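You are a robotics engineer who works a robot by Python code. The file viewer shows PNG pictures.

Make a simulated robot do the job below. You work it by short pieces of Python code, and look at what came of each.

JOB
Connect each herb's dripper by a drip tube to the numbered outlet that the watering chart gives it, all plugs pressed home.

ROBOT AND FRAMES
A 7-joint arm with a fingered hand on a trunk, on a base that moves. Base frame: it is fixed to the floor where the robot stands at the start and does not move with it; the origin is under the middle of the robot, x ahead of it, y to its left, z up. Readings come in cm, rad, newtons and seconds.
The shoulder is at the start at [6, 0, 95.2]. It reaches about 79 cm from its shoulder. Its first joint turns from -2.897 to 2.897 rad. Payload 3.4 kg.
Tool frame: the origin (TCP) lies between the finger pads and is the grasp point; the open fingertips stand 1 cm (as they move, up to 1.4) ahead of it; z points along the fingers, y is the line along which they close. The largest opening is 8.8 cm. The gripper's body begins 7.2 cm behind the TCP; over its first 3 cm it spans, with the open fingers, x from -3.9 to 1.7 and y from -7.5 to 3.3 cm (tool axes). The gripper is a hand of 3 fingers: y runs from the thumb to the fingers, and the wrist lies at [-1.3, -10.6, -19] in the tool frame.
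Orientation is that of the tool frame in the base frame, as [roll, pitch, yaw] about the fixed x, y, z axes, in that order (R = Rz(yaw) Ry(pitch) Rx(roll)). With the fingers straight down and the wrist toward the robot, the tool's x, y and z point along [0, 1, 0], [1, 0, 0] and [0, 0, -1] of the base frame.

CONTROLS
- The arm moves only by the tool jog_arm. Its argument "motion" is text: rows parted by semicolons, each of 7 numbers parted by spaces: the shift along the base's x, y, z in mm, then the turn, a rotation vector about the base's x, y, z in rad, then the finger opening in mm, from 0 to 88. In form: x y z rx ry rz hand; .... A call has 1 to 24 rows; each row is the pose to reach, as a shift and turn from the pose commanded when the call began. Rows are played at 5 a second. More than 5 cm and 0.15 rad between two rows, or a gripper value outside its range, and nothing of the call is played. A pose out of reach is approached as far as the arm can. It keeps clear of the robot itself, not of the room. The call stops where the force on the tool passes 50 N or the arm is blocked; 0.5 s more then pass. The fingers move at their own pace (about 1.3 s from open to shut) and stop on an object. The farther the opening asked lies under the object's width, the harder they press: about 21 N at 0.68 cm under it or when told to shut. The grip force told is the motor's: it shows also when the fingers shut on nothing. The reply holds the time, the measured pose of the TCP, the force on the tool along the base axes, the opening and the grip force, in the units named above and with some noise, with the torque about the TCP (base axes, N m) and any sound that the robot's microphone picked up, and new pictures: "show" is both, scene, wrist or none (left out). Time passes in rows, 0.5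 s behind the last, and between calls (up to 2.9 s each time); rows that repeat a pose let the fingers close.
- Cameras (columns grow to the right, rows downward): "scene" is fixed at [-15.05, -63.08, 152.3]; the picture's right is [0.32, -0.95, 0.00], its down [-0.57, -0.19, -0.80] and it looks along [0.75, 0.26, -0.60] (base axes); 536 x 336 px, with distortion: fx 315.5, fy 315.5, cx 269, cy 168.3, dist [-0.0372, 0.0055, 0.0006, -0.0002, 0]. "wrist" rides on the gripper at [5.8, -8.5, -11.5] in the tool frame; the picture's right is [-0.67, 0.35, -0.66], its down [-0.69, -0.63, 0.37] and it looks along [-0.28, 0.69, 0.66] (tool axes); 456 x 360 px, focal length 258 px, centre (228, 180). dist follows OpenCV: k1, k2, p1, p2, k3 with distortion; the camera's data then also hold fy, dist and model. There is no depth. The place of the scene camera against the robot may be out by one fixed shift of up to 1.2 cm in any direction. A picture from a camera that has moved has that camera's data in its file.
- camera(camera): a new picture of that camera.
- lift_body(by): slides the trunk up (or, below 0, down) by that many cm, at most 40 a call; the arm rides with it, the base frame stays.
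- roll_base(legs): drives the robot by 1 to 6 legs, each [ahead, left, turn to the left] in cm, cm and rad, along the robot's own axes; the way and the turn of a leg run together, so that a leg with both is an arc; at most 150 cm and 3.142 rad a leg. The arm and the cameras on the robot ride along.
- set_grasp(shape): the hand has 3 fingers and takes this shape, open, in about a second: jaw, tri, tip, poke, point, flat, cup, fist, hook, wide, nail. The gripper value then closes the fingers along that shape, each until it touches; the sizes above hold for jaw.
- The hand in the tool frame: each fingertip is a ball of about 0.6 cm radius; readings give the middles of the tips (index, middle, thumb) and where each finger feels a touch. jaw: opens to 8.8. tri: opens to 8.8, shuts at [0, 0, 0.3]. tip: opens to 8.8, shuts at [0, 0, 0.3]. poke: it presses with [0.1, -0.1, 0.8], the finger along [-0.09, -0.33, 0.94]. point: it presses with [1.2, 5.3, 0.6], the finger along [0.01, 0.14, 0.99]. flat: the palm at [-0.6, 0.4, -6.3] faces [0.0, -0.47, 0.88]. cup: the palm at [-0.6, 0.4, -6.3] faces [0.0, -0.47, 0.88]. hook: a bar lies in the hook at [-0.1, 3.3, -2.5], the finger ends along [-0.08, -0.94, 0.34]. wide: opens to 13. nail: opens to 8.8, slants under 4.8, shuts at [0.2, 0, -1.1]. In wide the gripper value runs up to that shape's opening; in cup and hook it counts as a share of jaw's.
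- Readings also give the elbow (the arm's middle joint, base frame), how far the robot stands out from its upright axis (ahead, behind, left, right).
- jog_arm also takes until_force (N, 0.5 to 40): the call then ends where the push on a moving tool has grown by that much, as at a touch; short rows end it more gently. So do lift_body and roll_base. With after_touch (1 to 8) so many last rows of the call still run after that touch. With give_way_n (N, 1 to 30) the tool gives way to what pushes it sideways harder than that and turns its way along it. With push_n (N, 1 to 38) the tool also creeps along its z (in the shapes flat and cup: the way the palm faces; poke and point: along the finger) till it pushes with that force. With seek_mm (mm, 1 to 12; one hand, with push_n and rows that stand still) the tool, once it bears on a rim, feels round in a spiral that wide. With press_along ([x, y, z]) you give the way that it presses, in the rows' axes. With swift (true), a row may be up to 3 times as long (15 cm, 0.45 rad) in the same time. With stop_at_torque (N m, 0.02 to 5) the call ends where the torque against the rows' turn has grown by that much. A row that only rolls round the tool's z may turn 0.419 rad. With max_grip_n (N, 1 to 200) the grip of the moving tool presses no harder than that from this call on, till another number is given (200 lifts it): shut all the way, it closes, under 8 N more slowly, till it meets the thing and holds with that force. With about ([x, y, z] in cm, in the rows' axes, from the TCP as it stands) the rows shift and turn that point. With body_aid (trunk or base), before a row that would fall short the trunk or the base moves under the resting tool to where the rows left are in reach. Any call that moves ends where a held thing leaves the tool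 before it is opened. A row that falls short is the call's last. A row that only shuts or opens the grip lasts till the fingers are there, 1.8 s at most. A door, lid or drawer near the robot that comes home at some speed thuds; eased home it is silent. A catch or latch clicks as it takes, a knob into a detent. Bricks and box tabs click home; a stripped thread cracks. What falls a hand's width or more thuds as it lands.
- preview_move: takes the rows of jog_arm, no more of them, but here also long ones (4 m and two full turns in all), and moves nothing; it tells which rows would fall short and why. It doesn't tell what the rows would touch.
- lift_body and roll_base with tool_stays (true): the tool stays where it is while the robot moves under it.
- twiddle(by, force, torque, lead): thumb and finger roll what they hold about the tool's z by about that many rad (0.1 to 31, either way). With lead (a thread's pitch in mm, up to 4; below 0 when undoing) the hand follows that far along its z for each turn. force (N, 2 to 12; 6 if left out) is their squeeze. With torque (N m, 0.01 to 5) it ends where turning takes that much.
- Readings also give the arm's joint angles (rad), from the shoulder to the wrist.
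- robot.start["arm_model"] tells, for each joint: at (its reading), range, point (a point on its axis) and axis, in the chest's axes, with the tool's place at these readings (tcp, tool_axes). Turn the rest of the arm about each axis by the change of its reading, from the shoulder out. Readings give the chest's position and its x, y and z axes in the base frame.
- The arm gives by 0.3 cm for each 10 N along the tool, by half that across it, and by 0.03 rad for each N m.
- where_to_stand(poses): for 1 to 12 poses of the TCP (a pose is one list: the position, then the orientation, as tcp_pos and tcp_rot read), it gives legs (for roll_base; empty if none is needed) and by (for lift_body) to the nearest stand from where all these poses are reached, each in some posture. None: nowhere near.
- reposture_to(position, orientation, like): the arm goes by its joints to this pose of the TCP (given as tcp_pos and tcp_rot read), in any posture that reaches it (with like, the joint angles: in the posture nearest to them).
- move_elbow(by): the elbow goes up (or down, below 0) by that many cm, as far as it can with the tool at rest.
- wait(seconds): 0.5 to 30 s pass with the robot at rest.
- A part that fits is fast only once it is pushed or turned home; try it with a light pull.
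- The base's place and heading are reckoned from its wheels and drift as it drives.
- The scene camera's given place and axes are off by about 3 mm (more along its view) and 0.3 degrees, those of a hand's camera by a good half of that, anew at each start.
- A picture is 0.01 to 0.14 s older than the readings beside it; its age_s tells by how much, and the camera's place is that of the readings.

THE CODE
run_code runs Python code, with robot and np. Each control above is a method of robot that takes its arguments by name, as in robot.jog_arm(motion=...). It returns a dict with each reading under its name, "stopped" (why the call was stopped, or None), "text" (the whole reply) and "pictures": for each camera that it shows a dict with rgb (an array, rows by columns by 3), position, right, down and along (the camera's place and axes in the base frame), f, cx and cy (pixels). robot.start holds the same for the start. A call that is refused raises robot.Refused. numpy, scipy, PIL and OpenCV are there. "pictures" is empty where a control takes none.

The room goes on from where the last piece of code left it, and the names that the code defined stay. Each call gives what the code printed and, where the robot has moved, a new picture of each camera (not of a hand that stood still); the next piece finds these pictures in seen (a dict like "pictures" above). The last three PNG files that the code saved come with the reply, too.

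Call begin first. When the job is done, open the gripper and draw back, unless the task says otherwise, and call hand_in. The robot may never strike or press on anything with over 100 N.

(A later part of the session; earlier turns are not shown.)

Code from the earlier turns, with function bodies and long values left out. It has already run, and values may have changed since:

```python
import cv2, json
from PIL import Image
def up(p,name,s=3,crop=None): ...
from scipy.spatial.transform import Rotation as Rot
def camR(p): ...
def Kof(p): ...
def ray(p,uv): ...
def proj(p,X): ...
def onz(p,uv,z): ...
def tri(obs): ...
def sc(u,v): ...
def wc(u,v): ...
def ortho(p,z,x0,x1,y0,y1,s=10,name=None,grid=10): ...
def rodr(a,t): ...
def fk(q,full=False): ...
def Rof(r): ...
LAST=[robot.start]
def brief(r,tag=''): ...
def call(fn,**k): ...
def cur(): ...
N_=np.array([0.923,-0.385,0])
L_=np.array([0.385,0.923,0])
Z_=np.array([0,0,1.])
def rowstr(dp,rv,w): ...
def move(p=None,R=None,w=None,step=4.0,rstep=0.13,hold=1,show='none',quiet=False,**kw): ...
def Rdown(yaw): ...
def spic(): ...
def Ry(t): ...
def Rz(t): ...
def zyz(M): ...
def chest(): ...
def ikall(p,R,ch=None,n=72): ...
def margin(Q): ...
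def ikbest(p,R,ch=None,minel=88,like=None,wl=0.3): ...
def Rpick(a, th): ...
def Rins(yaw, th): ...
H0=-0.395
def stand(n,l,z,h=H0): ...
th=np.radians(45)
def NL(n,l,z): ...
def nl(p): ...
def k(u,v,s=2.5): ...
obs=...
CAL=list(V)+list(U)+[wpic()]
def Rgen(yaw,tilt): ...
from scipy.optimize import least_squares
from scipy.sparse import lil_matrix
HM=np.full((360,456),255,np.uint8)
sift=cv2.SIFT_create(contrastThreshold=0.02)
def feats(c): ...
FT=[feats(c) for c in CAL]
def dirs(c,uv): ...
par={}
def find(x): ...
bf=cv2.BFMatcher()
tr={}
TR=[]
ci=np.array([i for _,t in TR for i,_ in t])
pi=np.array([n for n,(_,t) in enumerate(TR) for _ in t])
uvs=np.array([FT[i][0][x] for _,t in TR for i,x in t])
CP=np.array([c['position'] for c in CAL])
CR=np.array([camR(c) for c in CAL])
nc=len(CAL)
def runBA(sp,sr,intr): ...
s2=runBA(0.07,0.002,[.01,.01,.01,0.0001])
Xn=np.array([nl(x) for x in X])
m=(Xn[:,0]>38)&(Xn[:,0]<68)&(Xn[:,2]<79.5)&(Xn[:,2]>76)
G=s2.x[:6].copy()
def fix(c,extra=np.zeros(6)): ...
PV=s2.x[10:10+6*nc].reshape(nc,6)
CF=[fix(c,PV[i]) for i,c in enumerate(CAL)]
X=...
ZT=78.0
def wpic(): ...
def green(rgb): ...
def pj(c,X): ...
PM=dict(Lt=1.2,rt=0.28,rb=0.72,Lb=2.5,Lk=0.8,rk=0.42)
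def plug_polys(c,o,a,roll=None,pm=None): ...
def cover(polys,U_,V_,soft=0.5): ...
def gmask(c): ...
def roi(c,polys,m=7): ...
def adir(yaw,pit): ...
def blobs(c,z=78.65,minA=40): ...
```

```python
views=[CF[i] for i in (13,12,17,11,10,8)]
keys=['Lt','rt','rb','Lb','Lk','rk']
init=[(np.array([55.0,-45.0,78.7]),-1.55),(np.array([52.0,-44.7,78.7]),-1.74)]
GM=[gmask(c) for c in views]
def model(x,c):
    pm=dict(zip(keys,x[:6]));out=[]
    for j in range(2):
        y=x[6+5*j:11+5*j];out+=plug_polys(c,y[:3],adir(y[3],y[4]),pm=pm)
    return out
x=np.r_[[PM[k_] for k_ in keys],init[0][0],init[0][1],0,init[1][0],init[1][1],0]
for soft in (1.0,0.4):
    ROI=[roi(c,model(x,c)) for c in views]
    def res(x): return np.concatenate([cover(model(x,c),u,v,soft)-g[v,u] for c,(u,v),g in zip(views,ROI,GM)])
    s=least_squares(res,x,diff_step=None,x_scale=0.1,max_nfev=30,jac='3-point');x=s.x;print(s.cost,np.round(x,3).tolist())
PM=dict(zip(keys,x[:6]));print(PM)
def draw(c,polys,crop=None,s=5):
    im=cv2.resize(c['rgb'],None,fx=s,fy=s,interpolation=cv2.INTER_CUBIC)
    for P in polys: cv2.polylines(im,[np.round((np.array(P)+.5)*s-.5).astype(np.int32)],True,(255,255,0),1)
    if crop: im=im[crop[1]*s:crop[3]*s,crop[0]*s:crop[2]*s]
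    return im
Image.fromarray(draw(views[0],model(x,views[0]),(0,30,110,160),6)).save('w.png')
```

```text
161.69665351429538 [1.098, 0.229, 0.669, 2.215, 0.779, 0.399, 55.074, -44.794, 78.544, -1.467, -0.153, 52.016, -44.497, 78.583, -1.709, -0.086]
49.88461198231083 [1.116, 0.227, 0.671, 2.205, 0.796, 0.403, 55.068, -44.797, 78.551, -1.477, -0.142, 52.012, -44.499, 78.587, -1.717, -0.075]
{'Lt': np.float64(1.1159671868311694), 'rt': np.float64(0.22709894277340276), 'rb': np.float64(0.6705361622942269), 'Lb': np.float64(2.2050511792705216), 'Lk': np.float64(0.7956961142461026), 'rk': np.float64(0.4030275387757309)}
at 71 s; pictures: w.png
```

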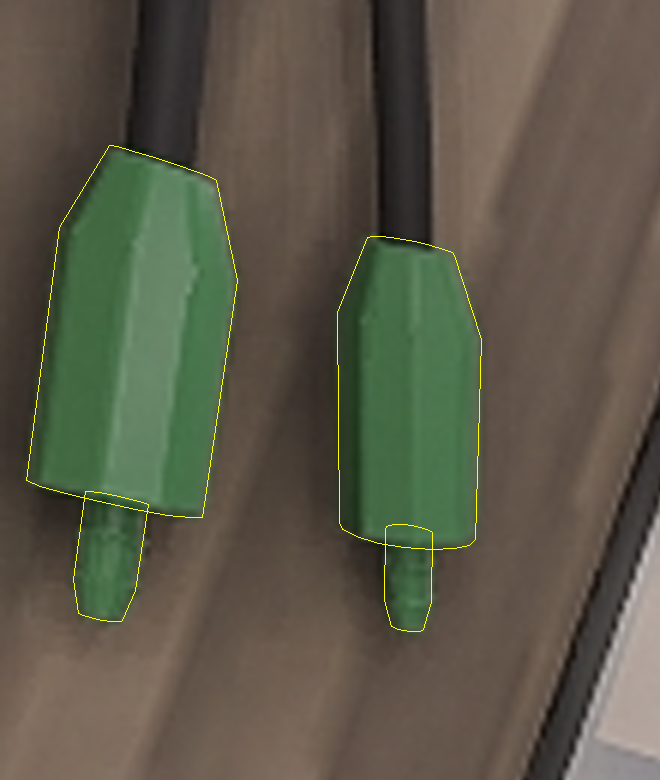

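```python
def goto(p,R=None,tol=0.08,n=3,**kw):
    R=cur()[1] if R is None else R
    r=move(p,R,quiet=True,**kw)
    for i in range(n):
        if r['stopped']: break
        e=np.linalg.norm(cur()[0]-p);er=np.linalg.norm(Rot.from_matrix(R@cur()[1].T).as_rotvec())
        if (e<tol and er<0.012) or e>3: break
        r=move(p,R,quiet=True,hold=1)
    return r
def occl(c):
    # hand pixels that may hide a plug
    return HM==0
def fit_table(views,o,a,zs=0.1,ps=0.1,z0=78.6):
    GM=[gmask(c) for c in views];x=np.r_[o,np.arctan2(a[1],a[0]),np.arcsin(np.clip(a[2],-1,1))]
    md=lambda x,c:plug_polys(c,x[:3],adir(x[3],x[4]))
    for soft,m in ((2.0,12),(1.0,7),(0.45,4)):
        ROI=[roi(c,md(x,c),m) for c in views]
        def res(x):
            out=[]
            for c,(u,v),g in zip(views,ROI,GM):
                e=cover(md(x,c),u,v,soft)-g[v,u];e=np.where((HM[v,u]==0)&(e>0),e*0.15,e);out.append(e)
            return np.r_[np.concatenate(out),(x[2]-z0)/zs*2,x[4]/ps*2]
        s=least_squares(res,x,x_scale=0.1,max_nfev=25,jac='3-point');x=s.x
    return x[:3],adir(x[3],x[4]),2*s.cost/max(1,sum(g[v,u].sum() for (u,v),g in zip(ROI,GM)))
def show_fit(c,o,a,name='w.png',half=70,s=6):
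    u=pj(c,o)[0].astype(int);x0=int(np.clip(u[0]-half,0,456-2*half));y0=int(np.clip(u[1]-half,0,360-2*half))
    im=draw(c,plug_polys(c,o,a),(x0,y0,x0+2*half,y0+2*half),s)
    if name: Image.fromarray(im).save(name)
    return im
o,a,e=fit_table([CF[3],CF[4]],np.array([30.5,-44.8,78.6]),np.array([-.45,.89,0]));print(o,a,e)
BZ=0.45
def pickpose(o,a,th,s=-1.3):
    R=Rpick(a,th);b=o+s*a;b[2]=max(b[2],ZT+0.68);return b-R@[0,0,BZ],R
p,R=pickpose(o,a,th)
r=move(p+[0,0,9],R,w=24)
r=goto(p+[0,0,2.2]-1.5*a,R);brief(r)
c=wpic();o,a,e=fit_table([c],o,a);print(o,a,e);show_fit(c,o,a);
```

```text
[ 30.61 -44.6   78.57] [-0.45  0.89 -0.03] 0.024935375840530263
move t=73 tcp [31.05, -45.89, 87.71] rot [3.139, -0.788, 2.039] F [0.7, -0.2, 0.7] w 2.52 g 0.0 
 t=75 tcp [32.03, -47.4, 81.19] rot [3.139, -0.788, 2.039] F [-1.2, -0.7, 1.0] w 2.52 g 0.1 
[ 30.66 -44.5   78.59] [-0.46  0.89 -0.02] 0.03394787174575414
at 75 s; pictures: scene, wrist, w.png
```

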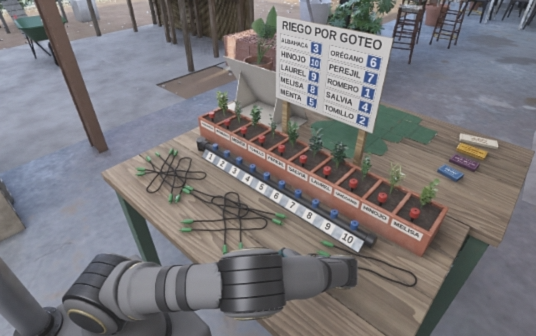

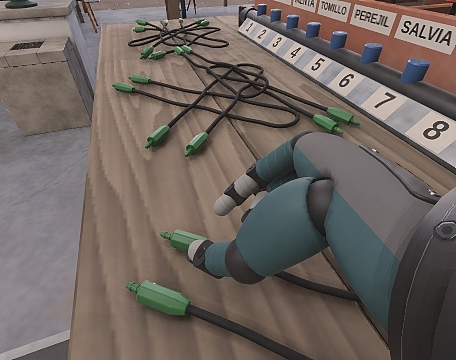

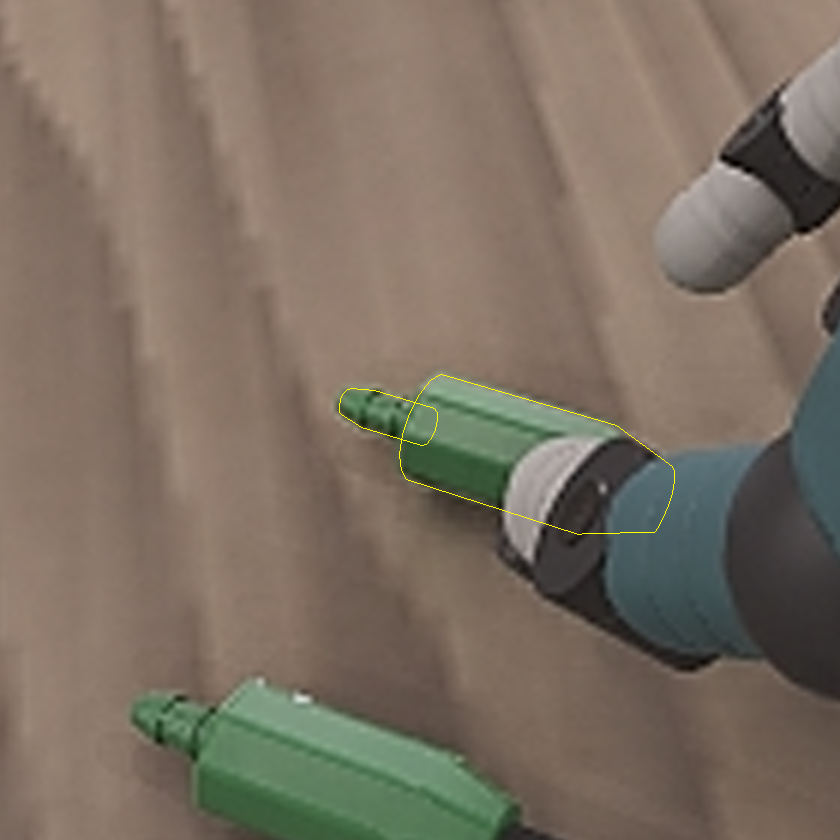

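```python
print(LAST[0]['elbow'],LAST[0]['joint angles'])
p,R=pickpose(o,a,th)
r=goto(p+[0,0,1.2],R);brief(r)
r=move(p,R,step=0.3,until_force=3);print(r.get('touch'))
c0=wpic()
r=move(w=0,hold=4);print(r['text'])
c1=wpic()
Image.fromarray(np.hstack([show_fit(c0,o,a,None,60,5),show_fit(c1,o,a,None,60,5)])).save('w.png')
```

```text
[8.5, -52.8, 114.02] [1.091, 1.127, 0.677, 1.546, 0.166, 1.222, -1.243]
 t=77 tcp [31.37, -46.01, 80.1] rot [3.139, -0.784, 2.05] F [-0.4, 0.0, 0.1] w 2.52 g 0.0 
move t=78 tcp [31.6, -46.06, 79.2] rot [3.139, -0.787, 2.05] F [0.0, 0.5, -0.1] w 2.52 g 0.0 
None
move t=81 tcp [31.59, -46.05, 79.25] rot [3.14, -0.784, 2.048] F [-1.3, 0.7, 2.6] w 0.6 g 20.9 
time_s: 80.7
tcp_pos: [31.59, -46.05, 79.25]
tcp_rot: [3.14, -0.784, 2.048]
wrist_force: [-1.3, 0.7, 2.6]
mean force: [-0.2, 0.01, 0.89]
moment: [0.0, 0.01, -0.03]
width: 0.6
grip_force: 20.9
shape: tip
fingertips: [[0.09, 0.6, 0.24], [-0.67, -0.25, -4.84], [0.07, -0.99, 0.2]]
touch: [[-0.04, 0.28, 0.3], -, [0.05, -0.69, 0.21]]
joint angles: [1.084, 1.159, 0.661, 1.587, 0.155, 1.161, -1.271]
elbow: [8.37, -52.98, 112.95]
joints allow a turn about the tool's z of: [3.491, -1.047]
trunk travel left (down, up): [-52.4, 6.6]
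robot x, y, heading: [-1.99, -25.94, -0.394]
stands out: [47.3, 27.9, 27.1, 29.7]
chest position: [-1.47, -25.98, 105.15]
chest axes: [[0.9239, -0.3826, 0.0004], [0.3826, 0.9239, 0.0], [-0.0004, 0.0001, 1.0]]
at 81 s; pictures: scene, wrist, w.png
```

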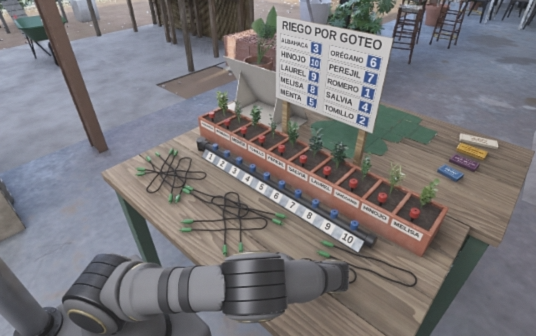

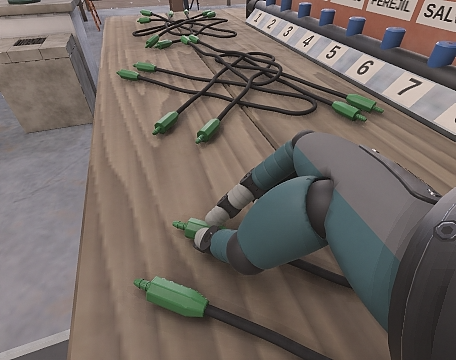

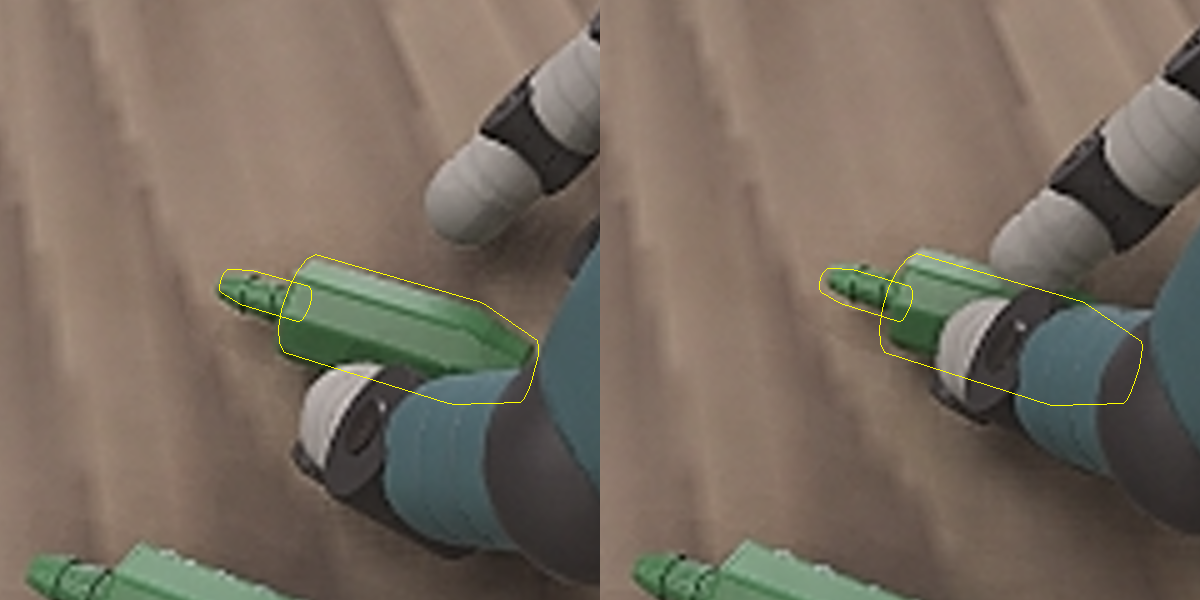

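```python
r=move(cur()[0]+[0,0,2.5],step=0.6,hold=3);print(r['fingertips'],r.get('touch'))
c1=wpic();up(c1,'w.png',7,(150,180,270,280))
```

```text
move t=82 tcp [31.65, -45.97, 81.79] rot [3.14, -0.784, 2.048] F [-0.3, -0.5, -0.2] w 0.6 g 21.3 
[[0.09, 0.6, 0.24], [-0.71, -0.25, -4.89], [0.05, -1.01, 0.22]] [[-0.04, 0.3, 0.36], None, [-0.13, -0.61, 0.24]]
at 83 s; pictures: scene, wrist, w.png
```

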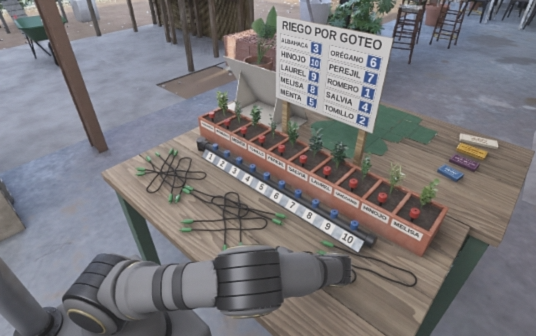

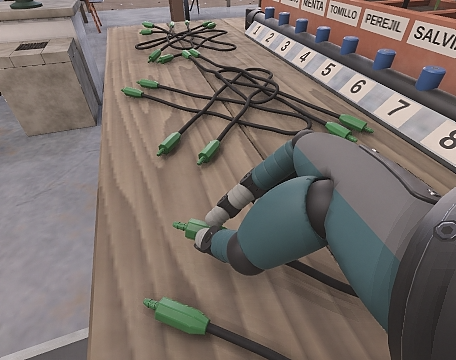

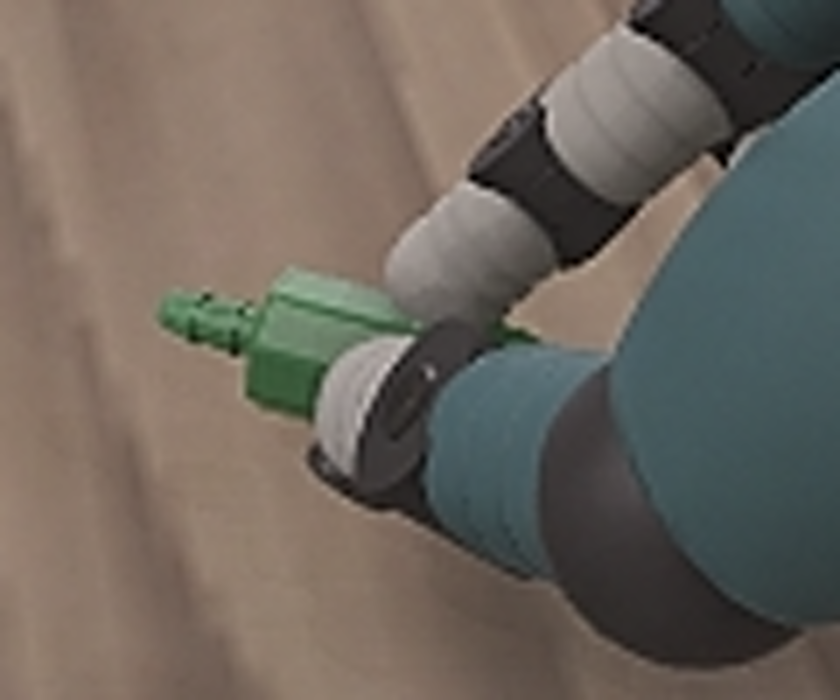

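```python
CT=None
def toolcam(c):
    p,R=c['tcp'];d=dict(c);d['position']=R.T@(c['position']-p)
    d['right'],d['down'],d['along']=camR(c)@R;return d
def ftmid():
    f=LAST[0]['fingertips'];return (np.array(f[0])+np.array(f[2]))/2
def fit_hand(c,o=None,a=None,y0=None):
    t=toolcam(c);g=gmask(c);f=c['rgb'].astype(float)
    y0=ftmid()[1] if y0 is None else y0
    if o is None: a=np.array([np.cos(th),0,np.sin(th)]);o=np.array([0,y0,0.4])+1.3*a
    ad=lambda x:np.array([np.cos(x[3])*np.cos(x[4]),np.sin(x[4]),np.sin(x[3])*np.cos(x[4])])
    x=np.r_[o,np.arctan2(a[2],a[0]),np.arcsin(a[1])];md=lambda x:plug_polys(t,x[:3],ad(x))
    FM=np.zeros((360,456),np.uint8);cv2.fillPoly(FM,[np.array([[192,238],[197,227],[204,224],[203,210],[240,180],[300,200],[300,290],[200,270]])],1)
    for soft,m in ((2.0,12),(1.0,7),(0.45,4)):
        u,v=roi(t,md(x),m)
        def res(x):
            e=cover(md(x),u,v,soft)-g[v,u];e=np.where((FM[v,u]==1)&(e>0),0,e)
            return np.r_[e,(x[1]-1.3*np.sin(x[4])-y0)/0.08*1.5,x[4]/0.08*1.5]
        s=least_squares(res,x,x_scale=0.1,max_nfev=25,jac='3-point');x=s.x
    return x[:3],ad(x),2*s.cost/max(1,g[v,u].sum())
oh,ah,e=fit_hand(c1);print(oh,ah,e,np.degrees(np.arctan2(ah[2],ah[0])))
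show_fit(toolcam(c1),oh,ah,'w.png',50,8);
print('grip off axis',(ftmid()-oh)-((ftmid()-oh)@ah)*ah,(ftmid()-oh)@ah)
```

```text
[ 0.57 -0.2   1.77] [ 0.68 -0.01  0.73] 0.034779433502700616 47.111428571805554
grip off axis [ 0.5  -0.02 -0.46] -1.470227990562537
at 83 s; pictures: w.png
```

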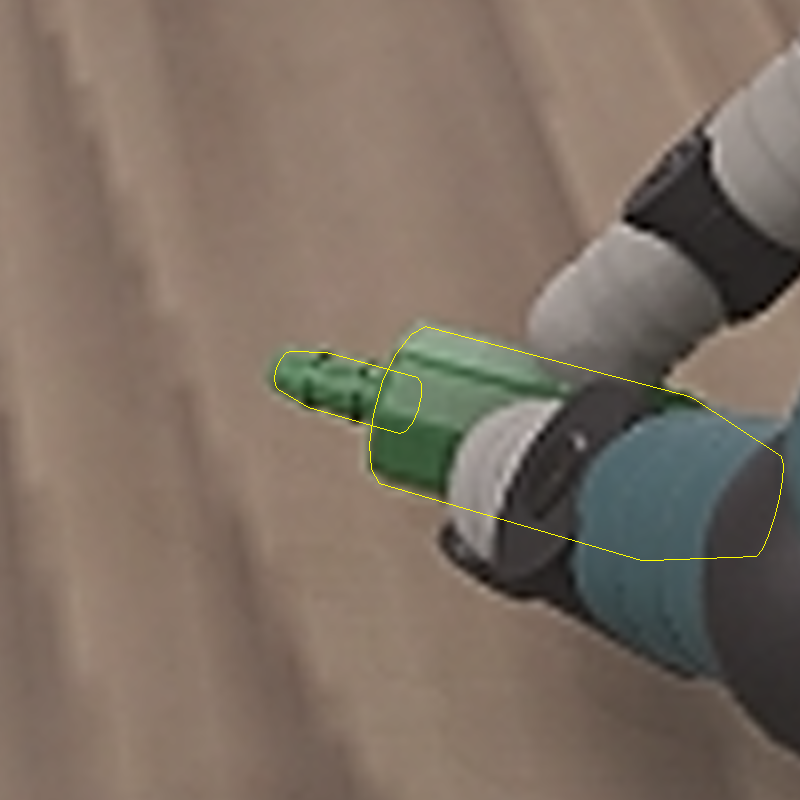

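```python
r=move(cur()[0]-[0,0,2.5],step=0.5)
r=move(w=22,hold=3)
c=wpic();o,a,e=fit_table([c],o,a);print(o,a,e)
p,R=pickpose(o,a,th)
r=goto(p+[0,0,0.5],R);brief(r)
r=move(p-[0,0,0.8],R,step=0.15,until_force=4,hold=0);print(r.get('touch'),r['fingertips'])
r=call('wait',seconds=0.5);print(r['mean force'],r['tcp_pos'])
r=move(w=0,hold=4);print(r['fingertips'],r.get('touch'),r.get('mean force'))
r=move(cur()[0]+[0,0,2.5],step=0.6,hold=3);print(r['fingertips'],r.get('touch'))
c1=wpic()
oh,ah,e=fit_hand(c1);print(oh,ah,e,np.degrees(np.arctan2(ah[2],ah[0])))
show_fit(toolcam(c1),oh,ah,'w.png',50,8);
print('grip off axis',(ftmid()-oh)-((ftmid()-oh)@ah)*ah,(ftmid()-oh)@ah)
```

```text
move t=84 tcp [31.69, -46.0, 79.26] rot [3.138, -0.788, 2.049] F [0.5, -0.1, 1.2] w 0.6 g 21.2 
move t=86 tcp [31.69, -46.0, 79.23] rot [3.137, -0.785, 2.05] F [0.3, 0.7, -0.6] w 2.47 g 0.1 
[ 30.75 -44.71  78.6 ] [-0.49  0.87 -0.03] 0.007914322236981006
 t=87 tcp [31.56, -46.06, 79.51] rot [-3.135, -0.787, 2.079] F [1.0, 1.4, -0.5] w 2.46 g 0.0 
move t=89 tcp [31.56, -46.17, 78.96] rot [3.137, -0.784, 2.088] F [0.2, -0.1, 0.0] w 1.89 g 9.1 STOP:stopped in row 7: the force on the tool changed by as much as was asked; the commanded pose now lies on the row's line, as far along as the tool got
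[[0.05, 0.43, 0.29], None, [-0.08, -0.64, 0.23]] [[0.09, 0.82, 0.21], [-0.65, -0.31, -4.44], [0.14, -1.24, 0.06]]
[0.11, 0.34, 0.79] [31.57, -46.17, 79.01]
move t=92 tcp [31.54, -46.18, 79.03] rot [3.135, -0.789, 2.09] F [-0.4, 1.1, 3.3] w 0.68 g 21.2 
[[0.15, 0.77, 0.31], [-0.74, -0.35, -4.61], [0.13, -0.91, 0.21]] [[0.07, 0.61, 0.38], None, [0.13, -0.6, 0.28]] [-0.21, 0.03, 2.49]
move t=93 tcp [31.51, -46.09, 81.44] rot [3.137, -0.785, 2.088] F [-0.1, -0.5, -0.4] w 0.77 g 9.8 
[[0.03, 0.85, 0.28], [-0.7, -0.18, -4.95], [0.13, -0.91, 0.21]] [[-0.06, 0.61, 0.43], None, [-0.03, -0.5, 0.35]]
[ 0.9  -0.05  1.62] [ 0.69 -0.03  0.72] 0.03094565006673821 46.46304685233577
grip off axis [ 0.26 -0.02 -0.25] -1.5594018834379102
at 94 s; pictures: scene, wrist, w.png
```

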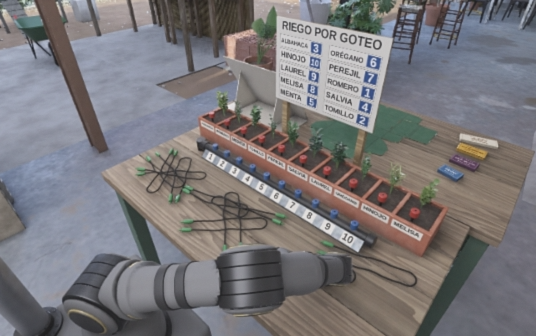

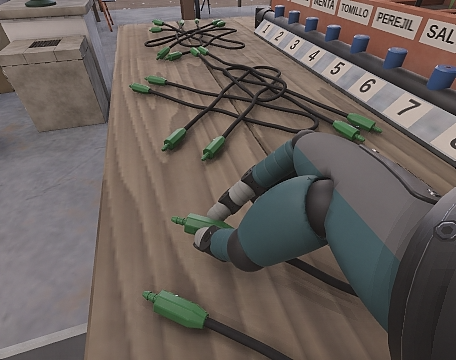

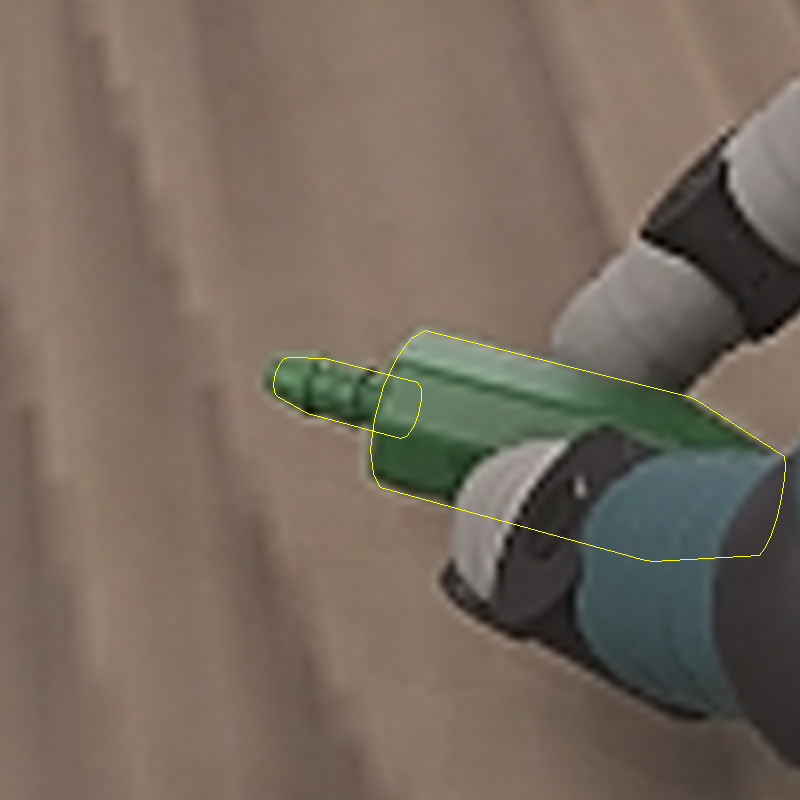

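```python
r=call('wait',seconds=0.5);brief(r)
r=move(cur()[0]+[0,0,10],step=2)
def Rins_h(yaw,ah):
    # orientation with the in-hand axis ah pointing straight down, fingers heading yaw
    R=Rins(yaw,np.arctan2(ah[2],ah[0]));v=R@ah;ax=np.cross(v,-Z_)
    return Rot.from_rotvec(ax).as_matrix()@R
O8=NL(75.66,-26.68,84.15)
RI=Rins_h(H0-np.radians(40),ah)
r=move(NL(62,-30,95),RI,step=2.5,rstep=0.1);print(r['joint angles'],r['elbow'])
c1=wpic();oh,ah,e=fit_hand(c1,oh,ah);print(oh,ah,e,np.degrees(np.arctan2(ah[2],ah[0])))
up(c1,'w.png',2.5)
```

```text
t=94 tcp [31.51, -46.09, 81.43] rot [3.137, -0.785, 2.088] F [0.0, 0.7, 0.0] w 0.68 g 9.3 
move t=96 tcp [31.24, -45.92, 91.66] rot [3.137, -0.785, 2.086] F [-0.1, -0.3, -0.7] w 0.76 g 9.6 
move t=100 tcp [46.12, -51.72, 94.87] rot [3.1, 0.758, 2.018] F [-0.2, 0.0, 0.1] w 0.78 g 8.9 
[1.292, 0.487, 1.203, 2.203, 0.25, -0.176, -1.749] [6.14, -41.71, 127.7]
[1.24 0.14 1.32] [0.82 0.1  0.56] 0.06389543189668889 34.03243912603825
at 100 s; pictures: scene, wrist, w.png
```

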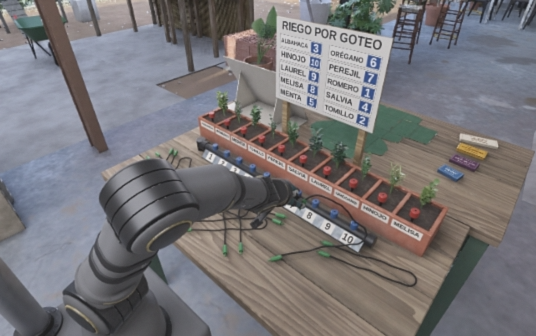

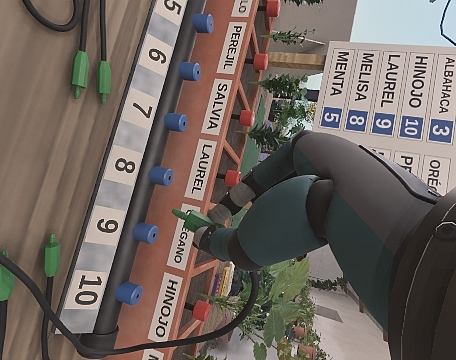

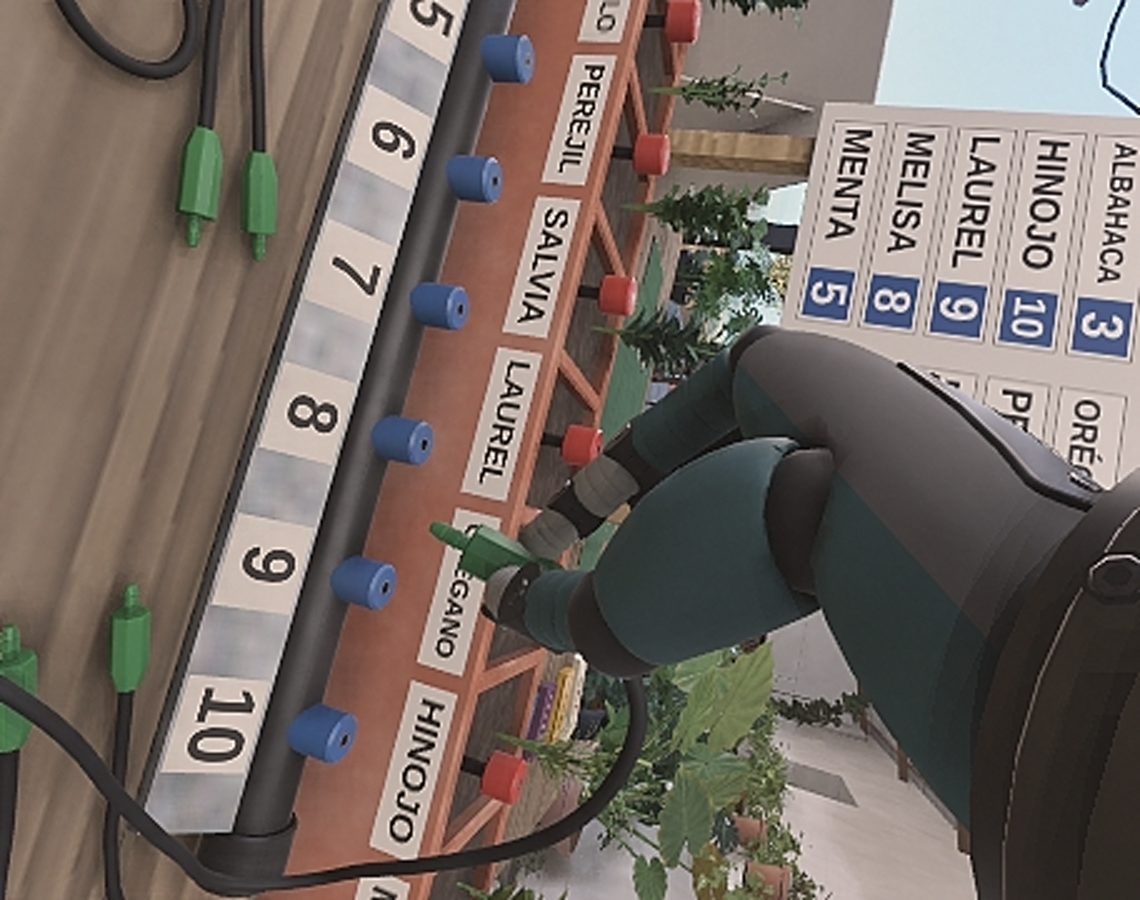

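```python
ims=[]
for i in range(3):
    r=call('wait',seconds=2);print(r['width'],r['grip_force'],r['fingertips'],r.get('touch'),r['mean force'])
    c1=wpic();oh,ah,e=fit_hand(c1,oh,ah);print(oh,ah,e,np.degrees(np.arctan2(ah[2],ah[0])))
    ims.append(show_fit(toolcam(c1),oh,ah,None,40,6))
Image.fromarray(np.hstack(ims)).save('w.png')
up(spic(),'s.png',5,(220,160,440,300))
```

```text
0.78 9.5 [[0.1, 0.84, 0.3], [-0.7, -0.18, -4.95], [0.13, -0.88, 0.2]] [[0.08, 0.61, 0.36], None, [0.0, -0.54, 0.42]] [-0.05, 0.09, -0.28]
[1.25 0.13 1.32] [0.82 0.1  0.56] 0.05720544566692084 34.08143206166798
0.78 9.3 [[0.1, 0.84, 0.3], [-0.7, -0.18, -4.95], [0.13, -0.88, 0.2]] [[0.04, 0.64, 0.38], None, [0.06, -0.6, 0.42]] [0.1, -0.11, -0.25]
[1.24 0.13 1.33] [0.83 0.1  0.55] 0.05722705981643837 33.704847291737615
0.78 9.5 [[0.1, 0.84, 0.3], [-0.7, -0.18, -4.95], [0.13, -0.88, 0.2]] [[0.01, 0.68, 0.47], None, [0.03, -0.48, 0.38]] [0.05, -0.15, -0.21]
[1.25 0.12 1.31] [0.83 0.09 0.55] 0.06051268973157805 33.7266431620277
at 107 s; pictures: scene, wrist, w.png, s.png
```

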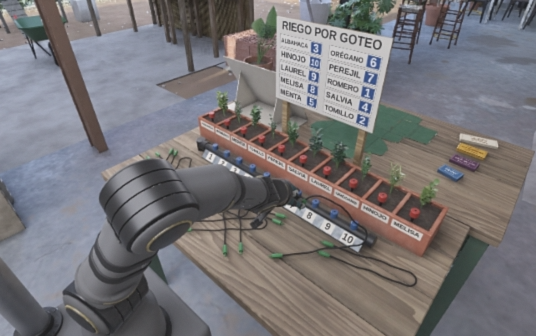

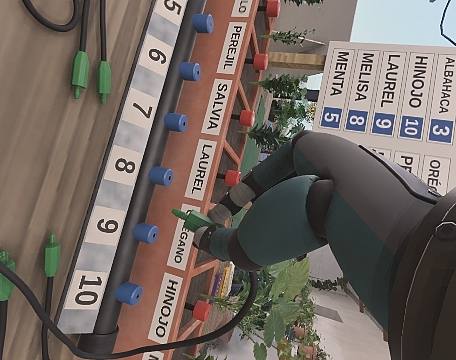

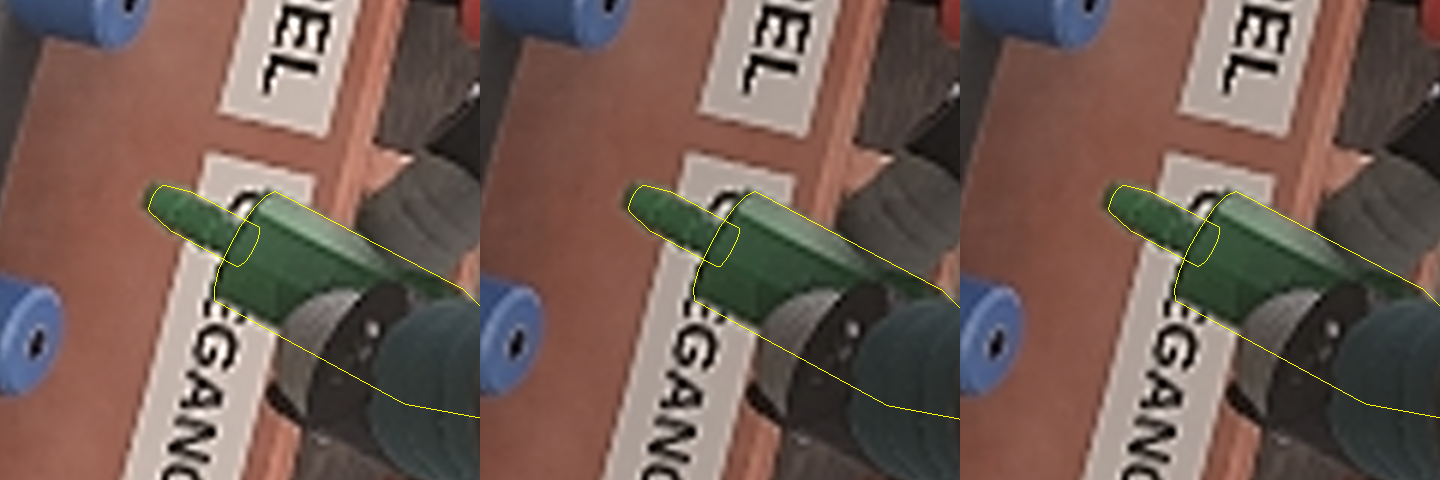

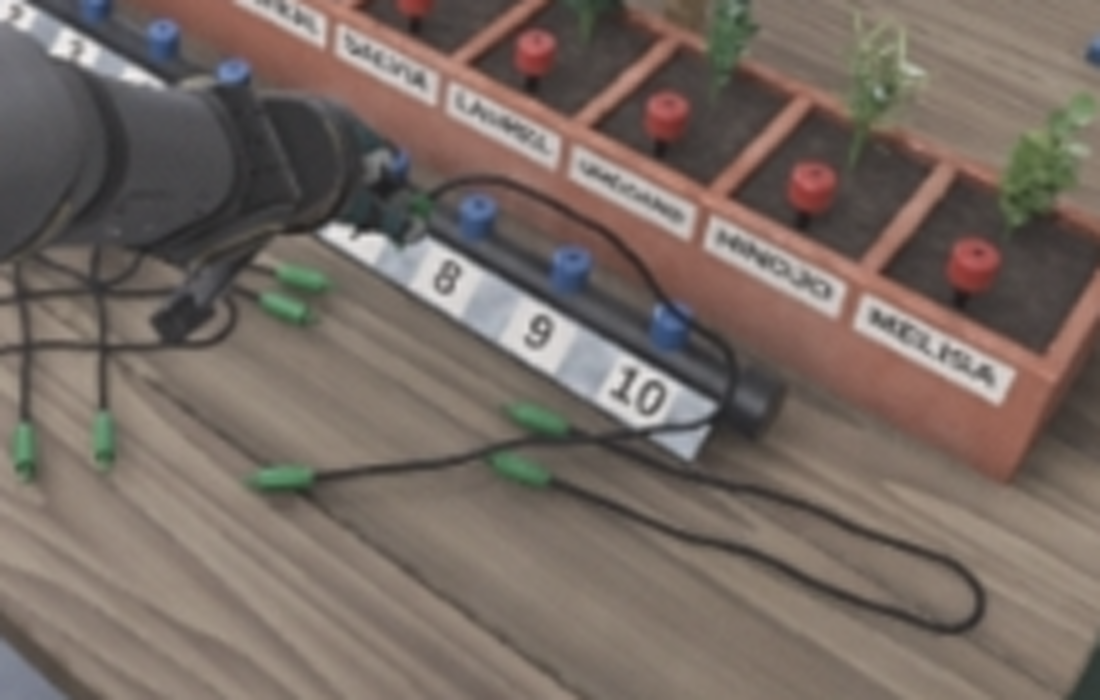

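```python
PM['Lt']=1.2
def bmask(c):
    f=c['rgb'].astype(float);return np.clip(((f[...,2]-f[...,0])/(f[...,2]+20)-0.05)/0.3,0,1)*(f[...,2]>f[...,1]*1.12)
def rmask(c):
    f=c['rgb'].astype(float);return np.clip(((f[...,0]-f[...,1])/(f[...,0]+20)-0.42)/0.12,0,1)
c=CF[14];Image.fromarray(cv2.resize(np.hstack([c['rgb'][:,:260],np.dstack([rmask(c),gmask(c),bmask(c)])[:,:260]*255]).astype(np.uint8),None,fx=3,fy=3,interpolation=cv2.INTER_CUBIC)).save('w.png')
c=CF[2];Image.fromarray(cv2.resize(np.hstack([c['rgb'][:,:260],np.dstack([rmask(c),gmask(c),bmask(c)])[:,:260]*255]).astype(np.uint8),None,fx=3,fy=3,interpolation=cv2.INTER_CUBIC)).save('w2.png')
```

```text
at 107 s; pictures: w.png, w2.png
```

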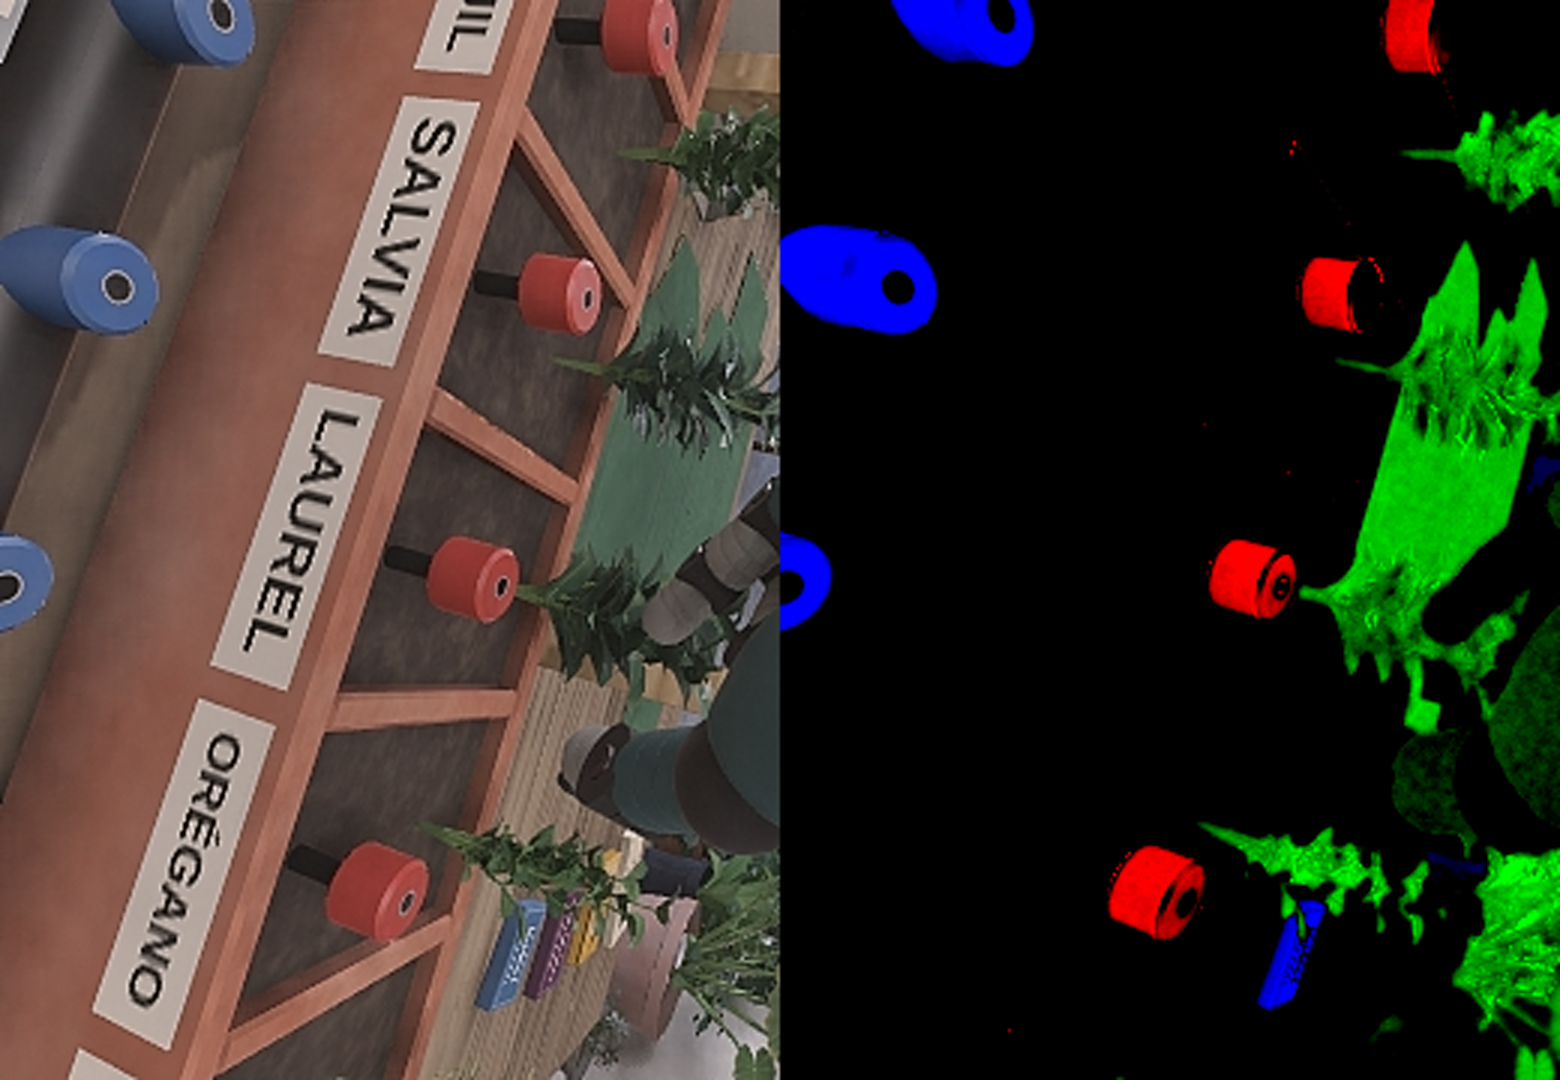

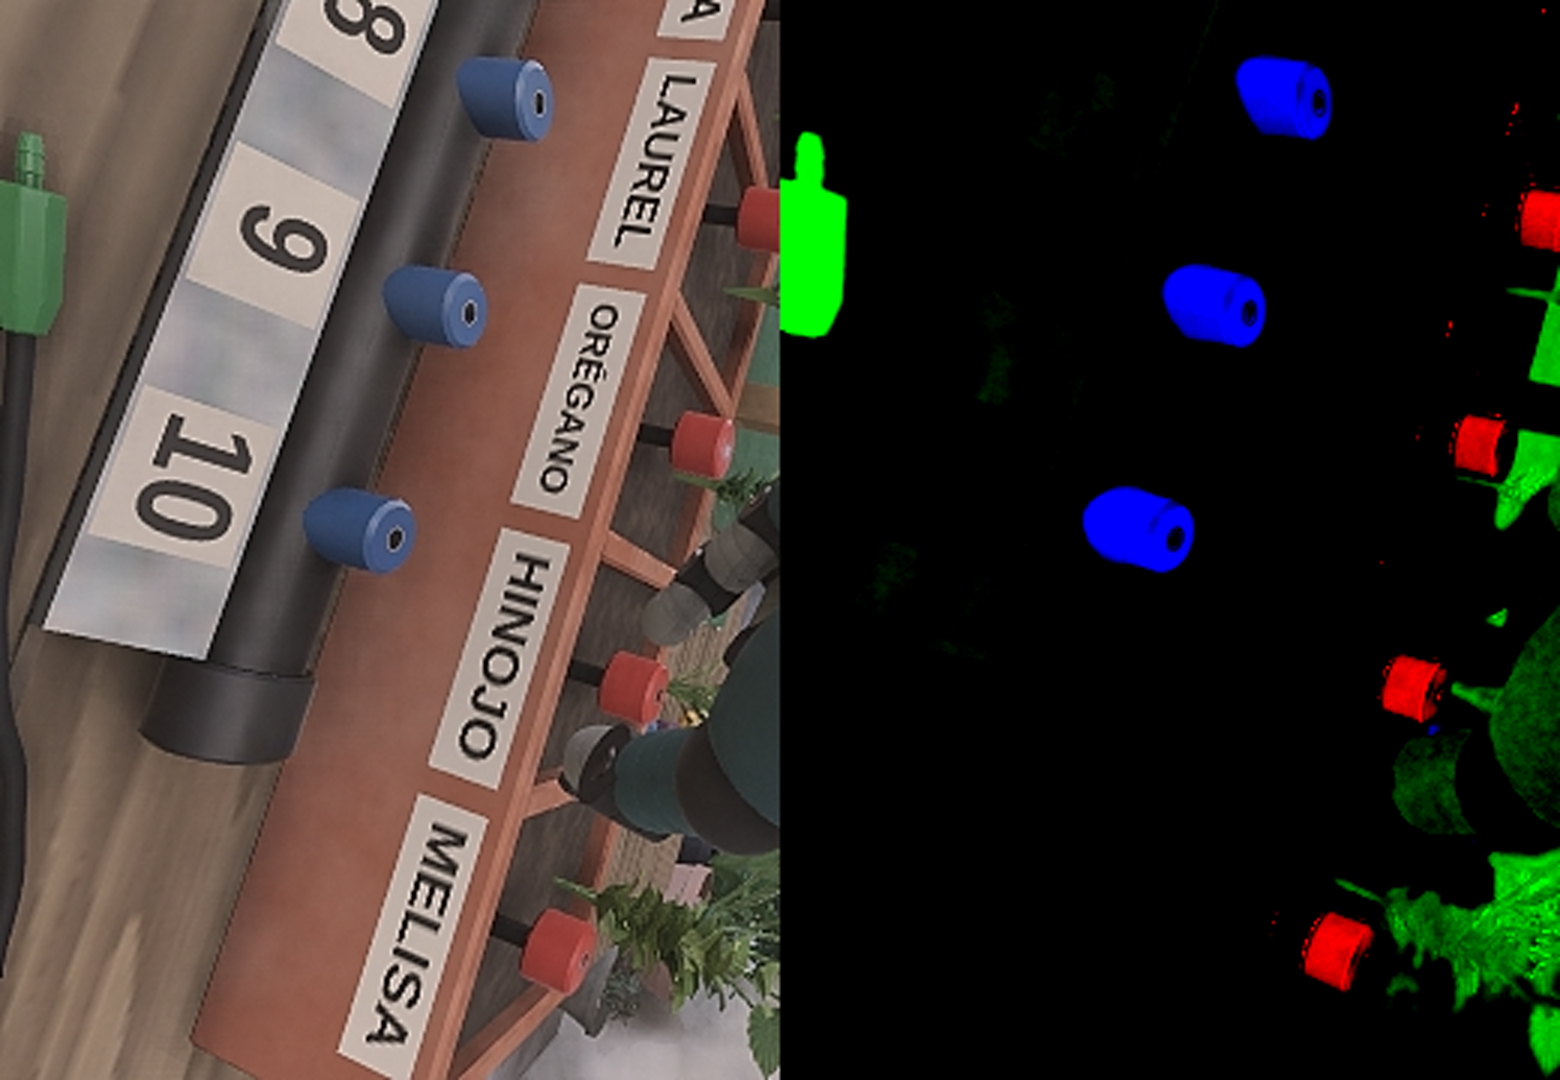

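```python
def rmask(c):
    f=c['rgb'].astype(float);s=((f[...,0]-f[...,1])-2.0*(f[...,1]-f[...,2]))/(f[...,0]+20);return np.clip((s-0.15)/0.22,0,1)
SM={'o':dict(r=1.05,h=1.6,ch=0.15,z=84.15),'d':dict(r=1.15,h=1.9,ch=0.15,z=90.35)}
def circ(X,r,n=24):
    t=np.arange(n)*2*np.pi/n;return X+r*np.c_[np.cos(t),np.sin(t),0*t]
def hull(c,P): return cv2.convexHull(pj(c,P).astype(np.float32))[:,0]
def sock_poly(c,X,m):
    return [hull(c,np.vstack([circ(X,m['r']-m['ch']),circ(X-m['ch']*Z_,m['r']),circ(X-m['h']*Z_,m['r'])]))]
def sock_roi(c,X,m,kind,mar):
    u,v=roi(c,sock_poly(c,X,m),mar)
    if len(u)==0: return u,v
    keep=cover([hull(c,circ(X,0.55))],u,v,0.3)<0.3
    if kind=='o': keep&=cover([hull(c,np.vstack([circ(X-1.7*Z_,m['r']*1.3),circ(X-5*Z_,m['r']*1.3)]))],u,v,0.3)<0.5
    gm=cv2.dilate((gmask(c)>0.5).astype(np.uint8),np.ones((3,3)))
    keep&=(HM[v,u]>0)&((gm[v,u]==0)|(kind=='d')&False)
    return u[keep],v[keep]
def fit_sock(views,X,kind,free=False,zs=0.04):
    m0=dict(SM[kind]);MK=[(bmask if kind=='o' else rmask)(c) for c in views]
    x=np.r_[X,m0['r'],m0['h']] if free else np.array(X,float)
    mm=lambda x:dict(m0,r=x[3],h=x[4]) if free else m0
    for soft,mar in ((2.5,14),(1.0,6),(0.45,3)):
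        ROI=[sock_roi(c,x[:3],mm(x),kind,mar) for c in views]
        def res(x): return np.r_[np.concatenate([cover(sock_poly(c,x[:3],mm(x)),u,v,soft)-g[v,u] for c,(u,v),g in zip(views,ROI,MK)]),(x[2]-m0['z'])/(5 if free else zs)*2]
        s=least_squares(res,x,x_scale=0.1,max_nfev=20,jac='3-point');x=s.x
    return x,2*s.cost/max(1,sum(g[v,u].sum() for (u,v),g in zip(ROI,MK)))
def vis(c,X,m=25):
    u=pj(c,X)[0];return m<u[0]<456-m and m<u[1]<360-m and (X-c['position'])@c['along']>5 and cv2.erode(HM,np.ones((25,25)))[int(u[1]),int(u[0])]>0
SOCK={}
for kind,idx in (('o',range(3,11)),('d',range(4,11))):
  for i in idx:
    X=NL(75.66+(8-i)*0.1,-26.68+(8-i)*7.02,84.15) if kind=='o' else NL(85.4+(7-i)*0.14,-23.96+(7-i)*9.9,90.35)
    vs=[c for c in CF if vis(c,X) and np.linalg.norm(c['position']-X)<40]
    if len(vs)<2: continue
    x,e=fit_sock(vs,X,kind,True);print(kind,i,len(vs),nl(x[:3]),x[3:],round(e,3));SOCK[kind+str(i)]=x[:3]
```

```text
o 5 8 [75.98 -5.64 84.07] [1.01 3.67] 0.027
o 6 10 [ 75.88 -12.64  84.07] [1.   1.38] 0.023
o 7 10 [ 75.83 -19.63  84.04] [1.03 1.04] 0.028
o 8 5 [ 75.63 -26.65  84.06] [1.02 1.5 ] 0.022
o 9 4 [ 75.51 -33.67  84.08] [1.04 1.19] 0.013
o 10 4 [ 75.4  -40.71  84.07] [1.04 2.57] 0.019
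d 5 3 [85.67 -4.33 90.24] [1.15 1.88] 0.029
d 6 8 [ 85.4  -14.17  90.38] [1.2  1.94] 0.032
d 7 5 [ 85.23 -24.    90.37] [1.21 1.94] 0.031
d 8 3 [ 85.22 -33.92  90.34] [1.21 1.98] 0.016
at 107 s; pictures: none, as the robot has not moved
```

```python
SM={'o':dict(r=1.02,h=1.6,ch=0.15,z=84.08),'d':dict(r=1.2,h=1.95,ch=0.15,z=90.35)}
ST=dict(oh=oh,ah=ah)
def tip_world():
    p,R=cur();return p+R@(ST['oh']+PM['Lt']*ST['ah']),R@ST['ah']
def look_ins(X,kind,fit_s=True,fit_h=True):
    c=wpic()
    e=es=0
    if fit_h: ST['oh'],ST['ah'],e=fit_hand(c,ST['oh'],ST['ah'])
    if fit_s: X,es=fit_sock([c],X,kind)
    t,aw=tip_world()
    print('th %.1f ay %.2f e %.3f | sock'%(np.degrees(np.arctan2(ST['ah'][2],ST['ah'][0])),ST['ah'][1],e),nl(X),'e %.3f'%es,'| tip-sock',nl(t-X),'tilt',nl(aw)[:2],'w',LAST[0]['width'],'g',LAST[0]['grip_force'])
    p,R=cur()
    im=draw(c,plug_polys(c,p+R@ST['oh'],aw)+sock_poly(c,X,SM[kind])+[hull(c,circ(X,0.3))],(110,165,240,275),5)
    return X,im
def above(X,h,yaw,**kw):
    R=Rins_h(yaw,ST['ah']);p=X+h*Z_-R@(ST['oh']+PM['Lt']*ST['ah']);return goto(p,R,**kw)
YAW=H0-np.radians(40)
X=SOCK['o8'];ims=[]
r=above(X,5,YAW,step=2.5);X,im=look_ins(X,'o');ims.append(im)
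r=above(X,1.5,YAW,step=1.5);X,im=look_ins(X,'o');ims.append(im)
Image.fromarray(np.hstack(ims)).save('w.png');print(r['joint angles'],r['elbow'])
```

```text
th 26.5 ay 0.13 e 0.095 | sock [ 75.48 -26.57  84.08] e 0.013 | tip-sock [-0.09  0.29  4.8 ] tilt [-0.07  0.11] w 0.69 g 9.6
th 25.7 ay 0.08 e 0.056 | sock [ 75.88 -26.62  84.09] e 0.049 | tip-sock [-0.31 -0.23  1.88] tilt [-0.04 -0.03] w 0.78 g 9.9
[0.408, 0.833, 0.548, 1.733, 0.375, -0.538, -2.068] [20.05, -42.17, 120.54]
at 113 s; pictures: scene, wrist, w.png
```

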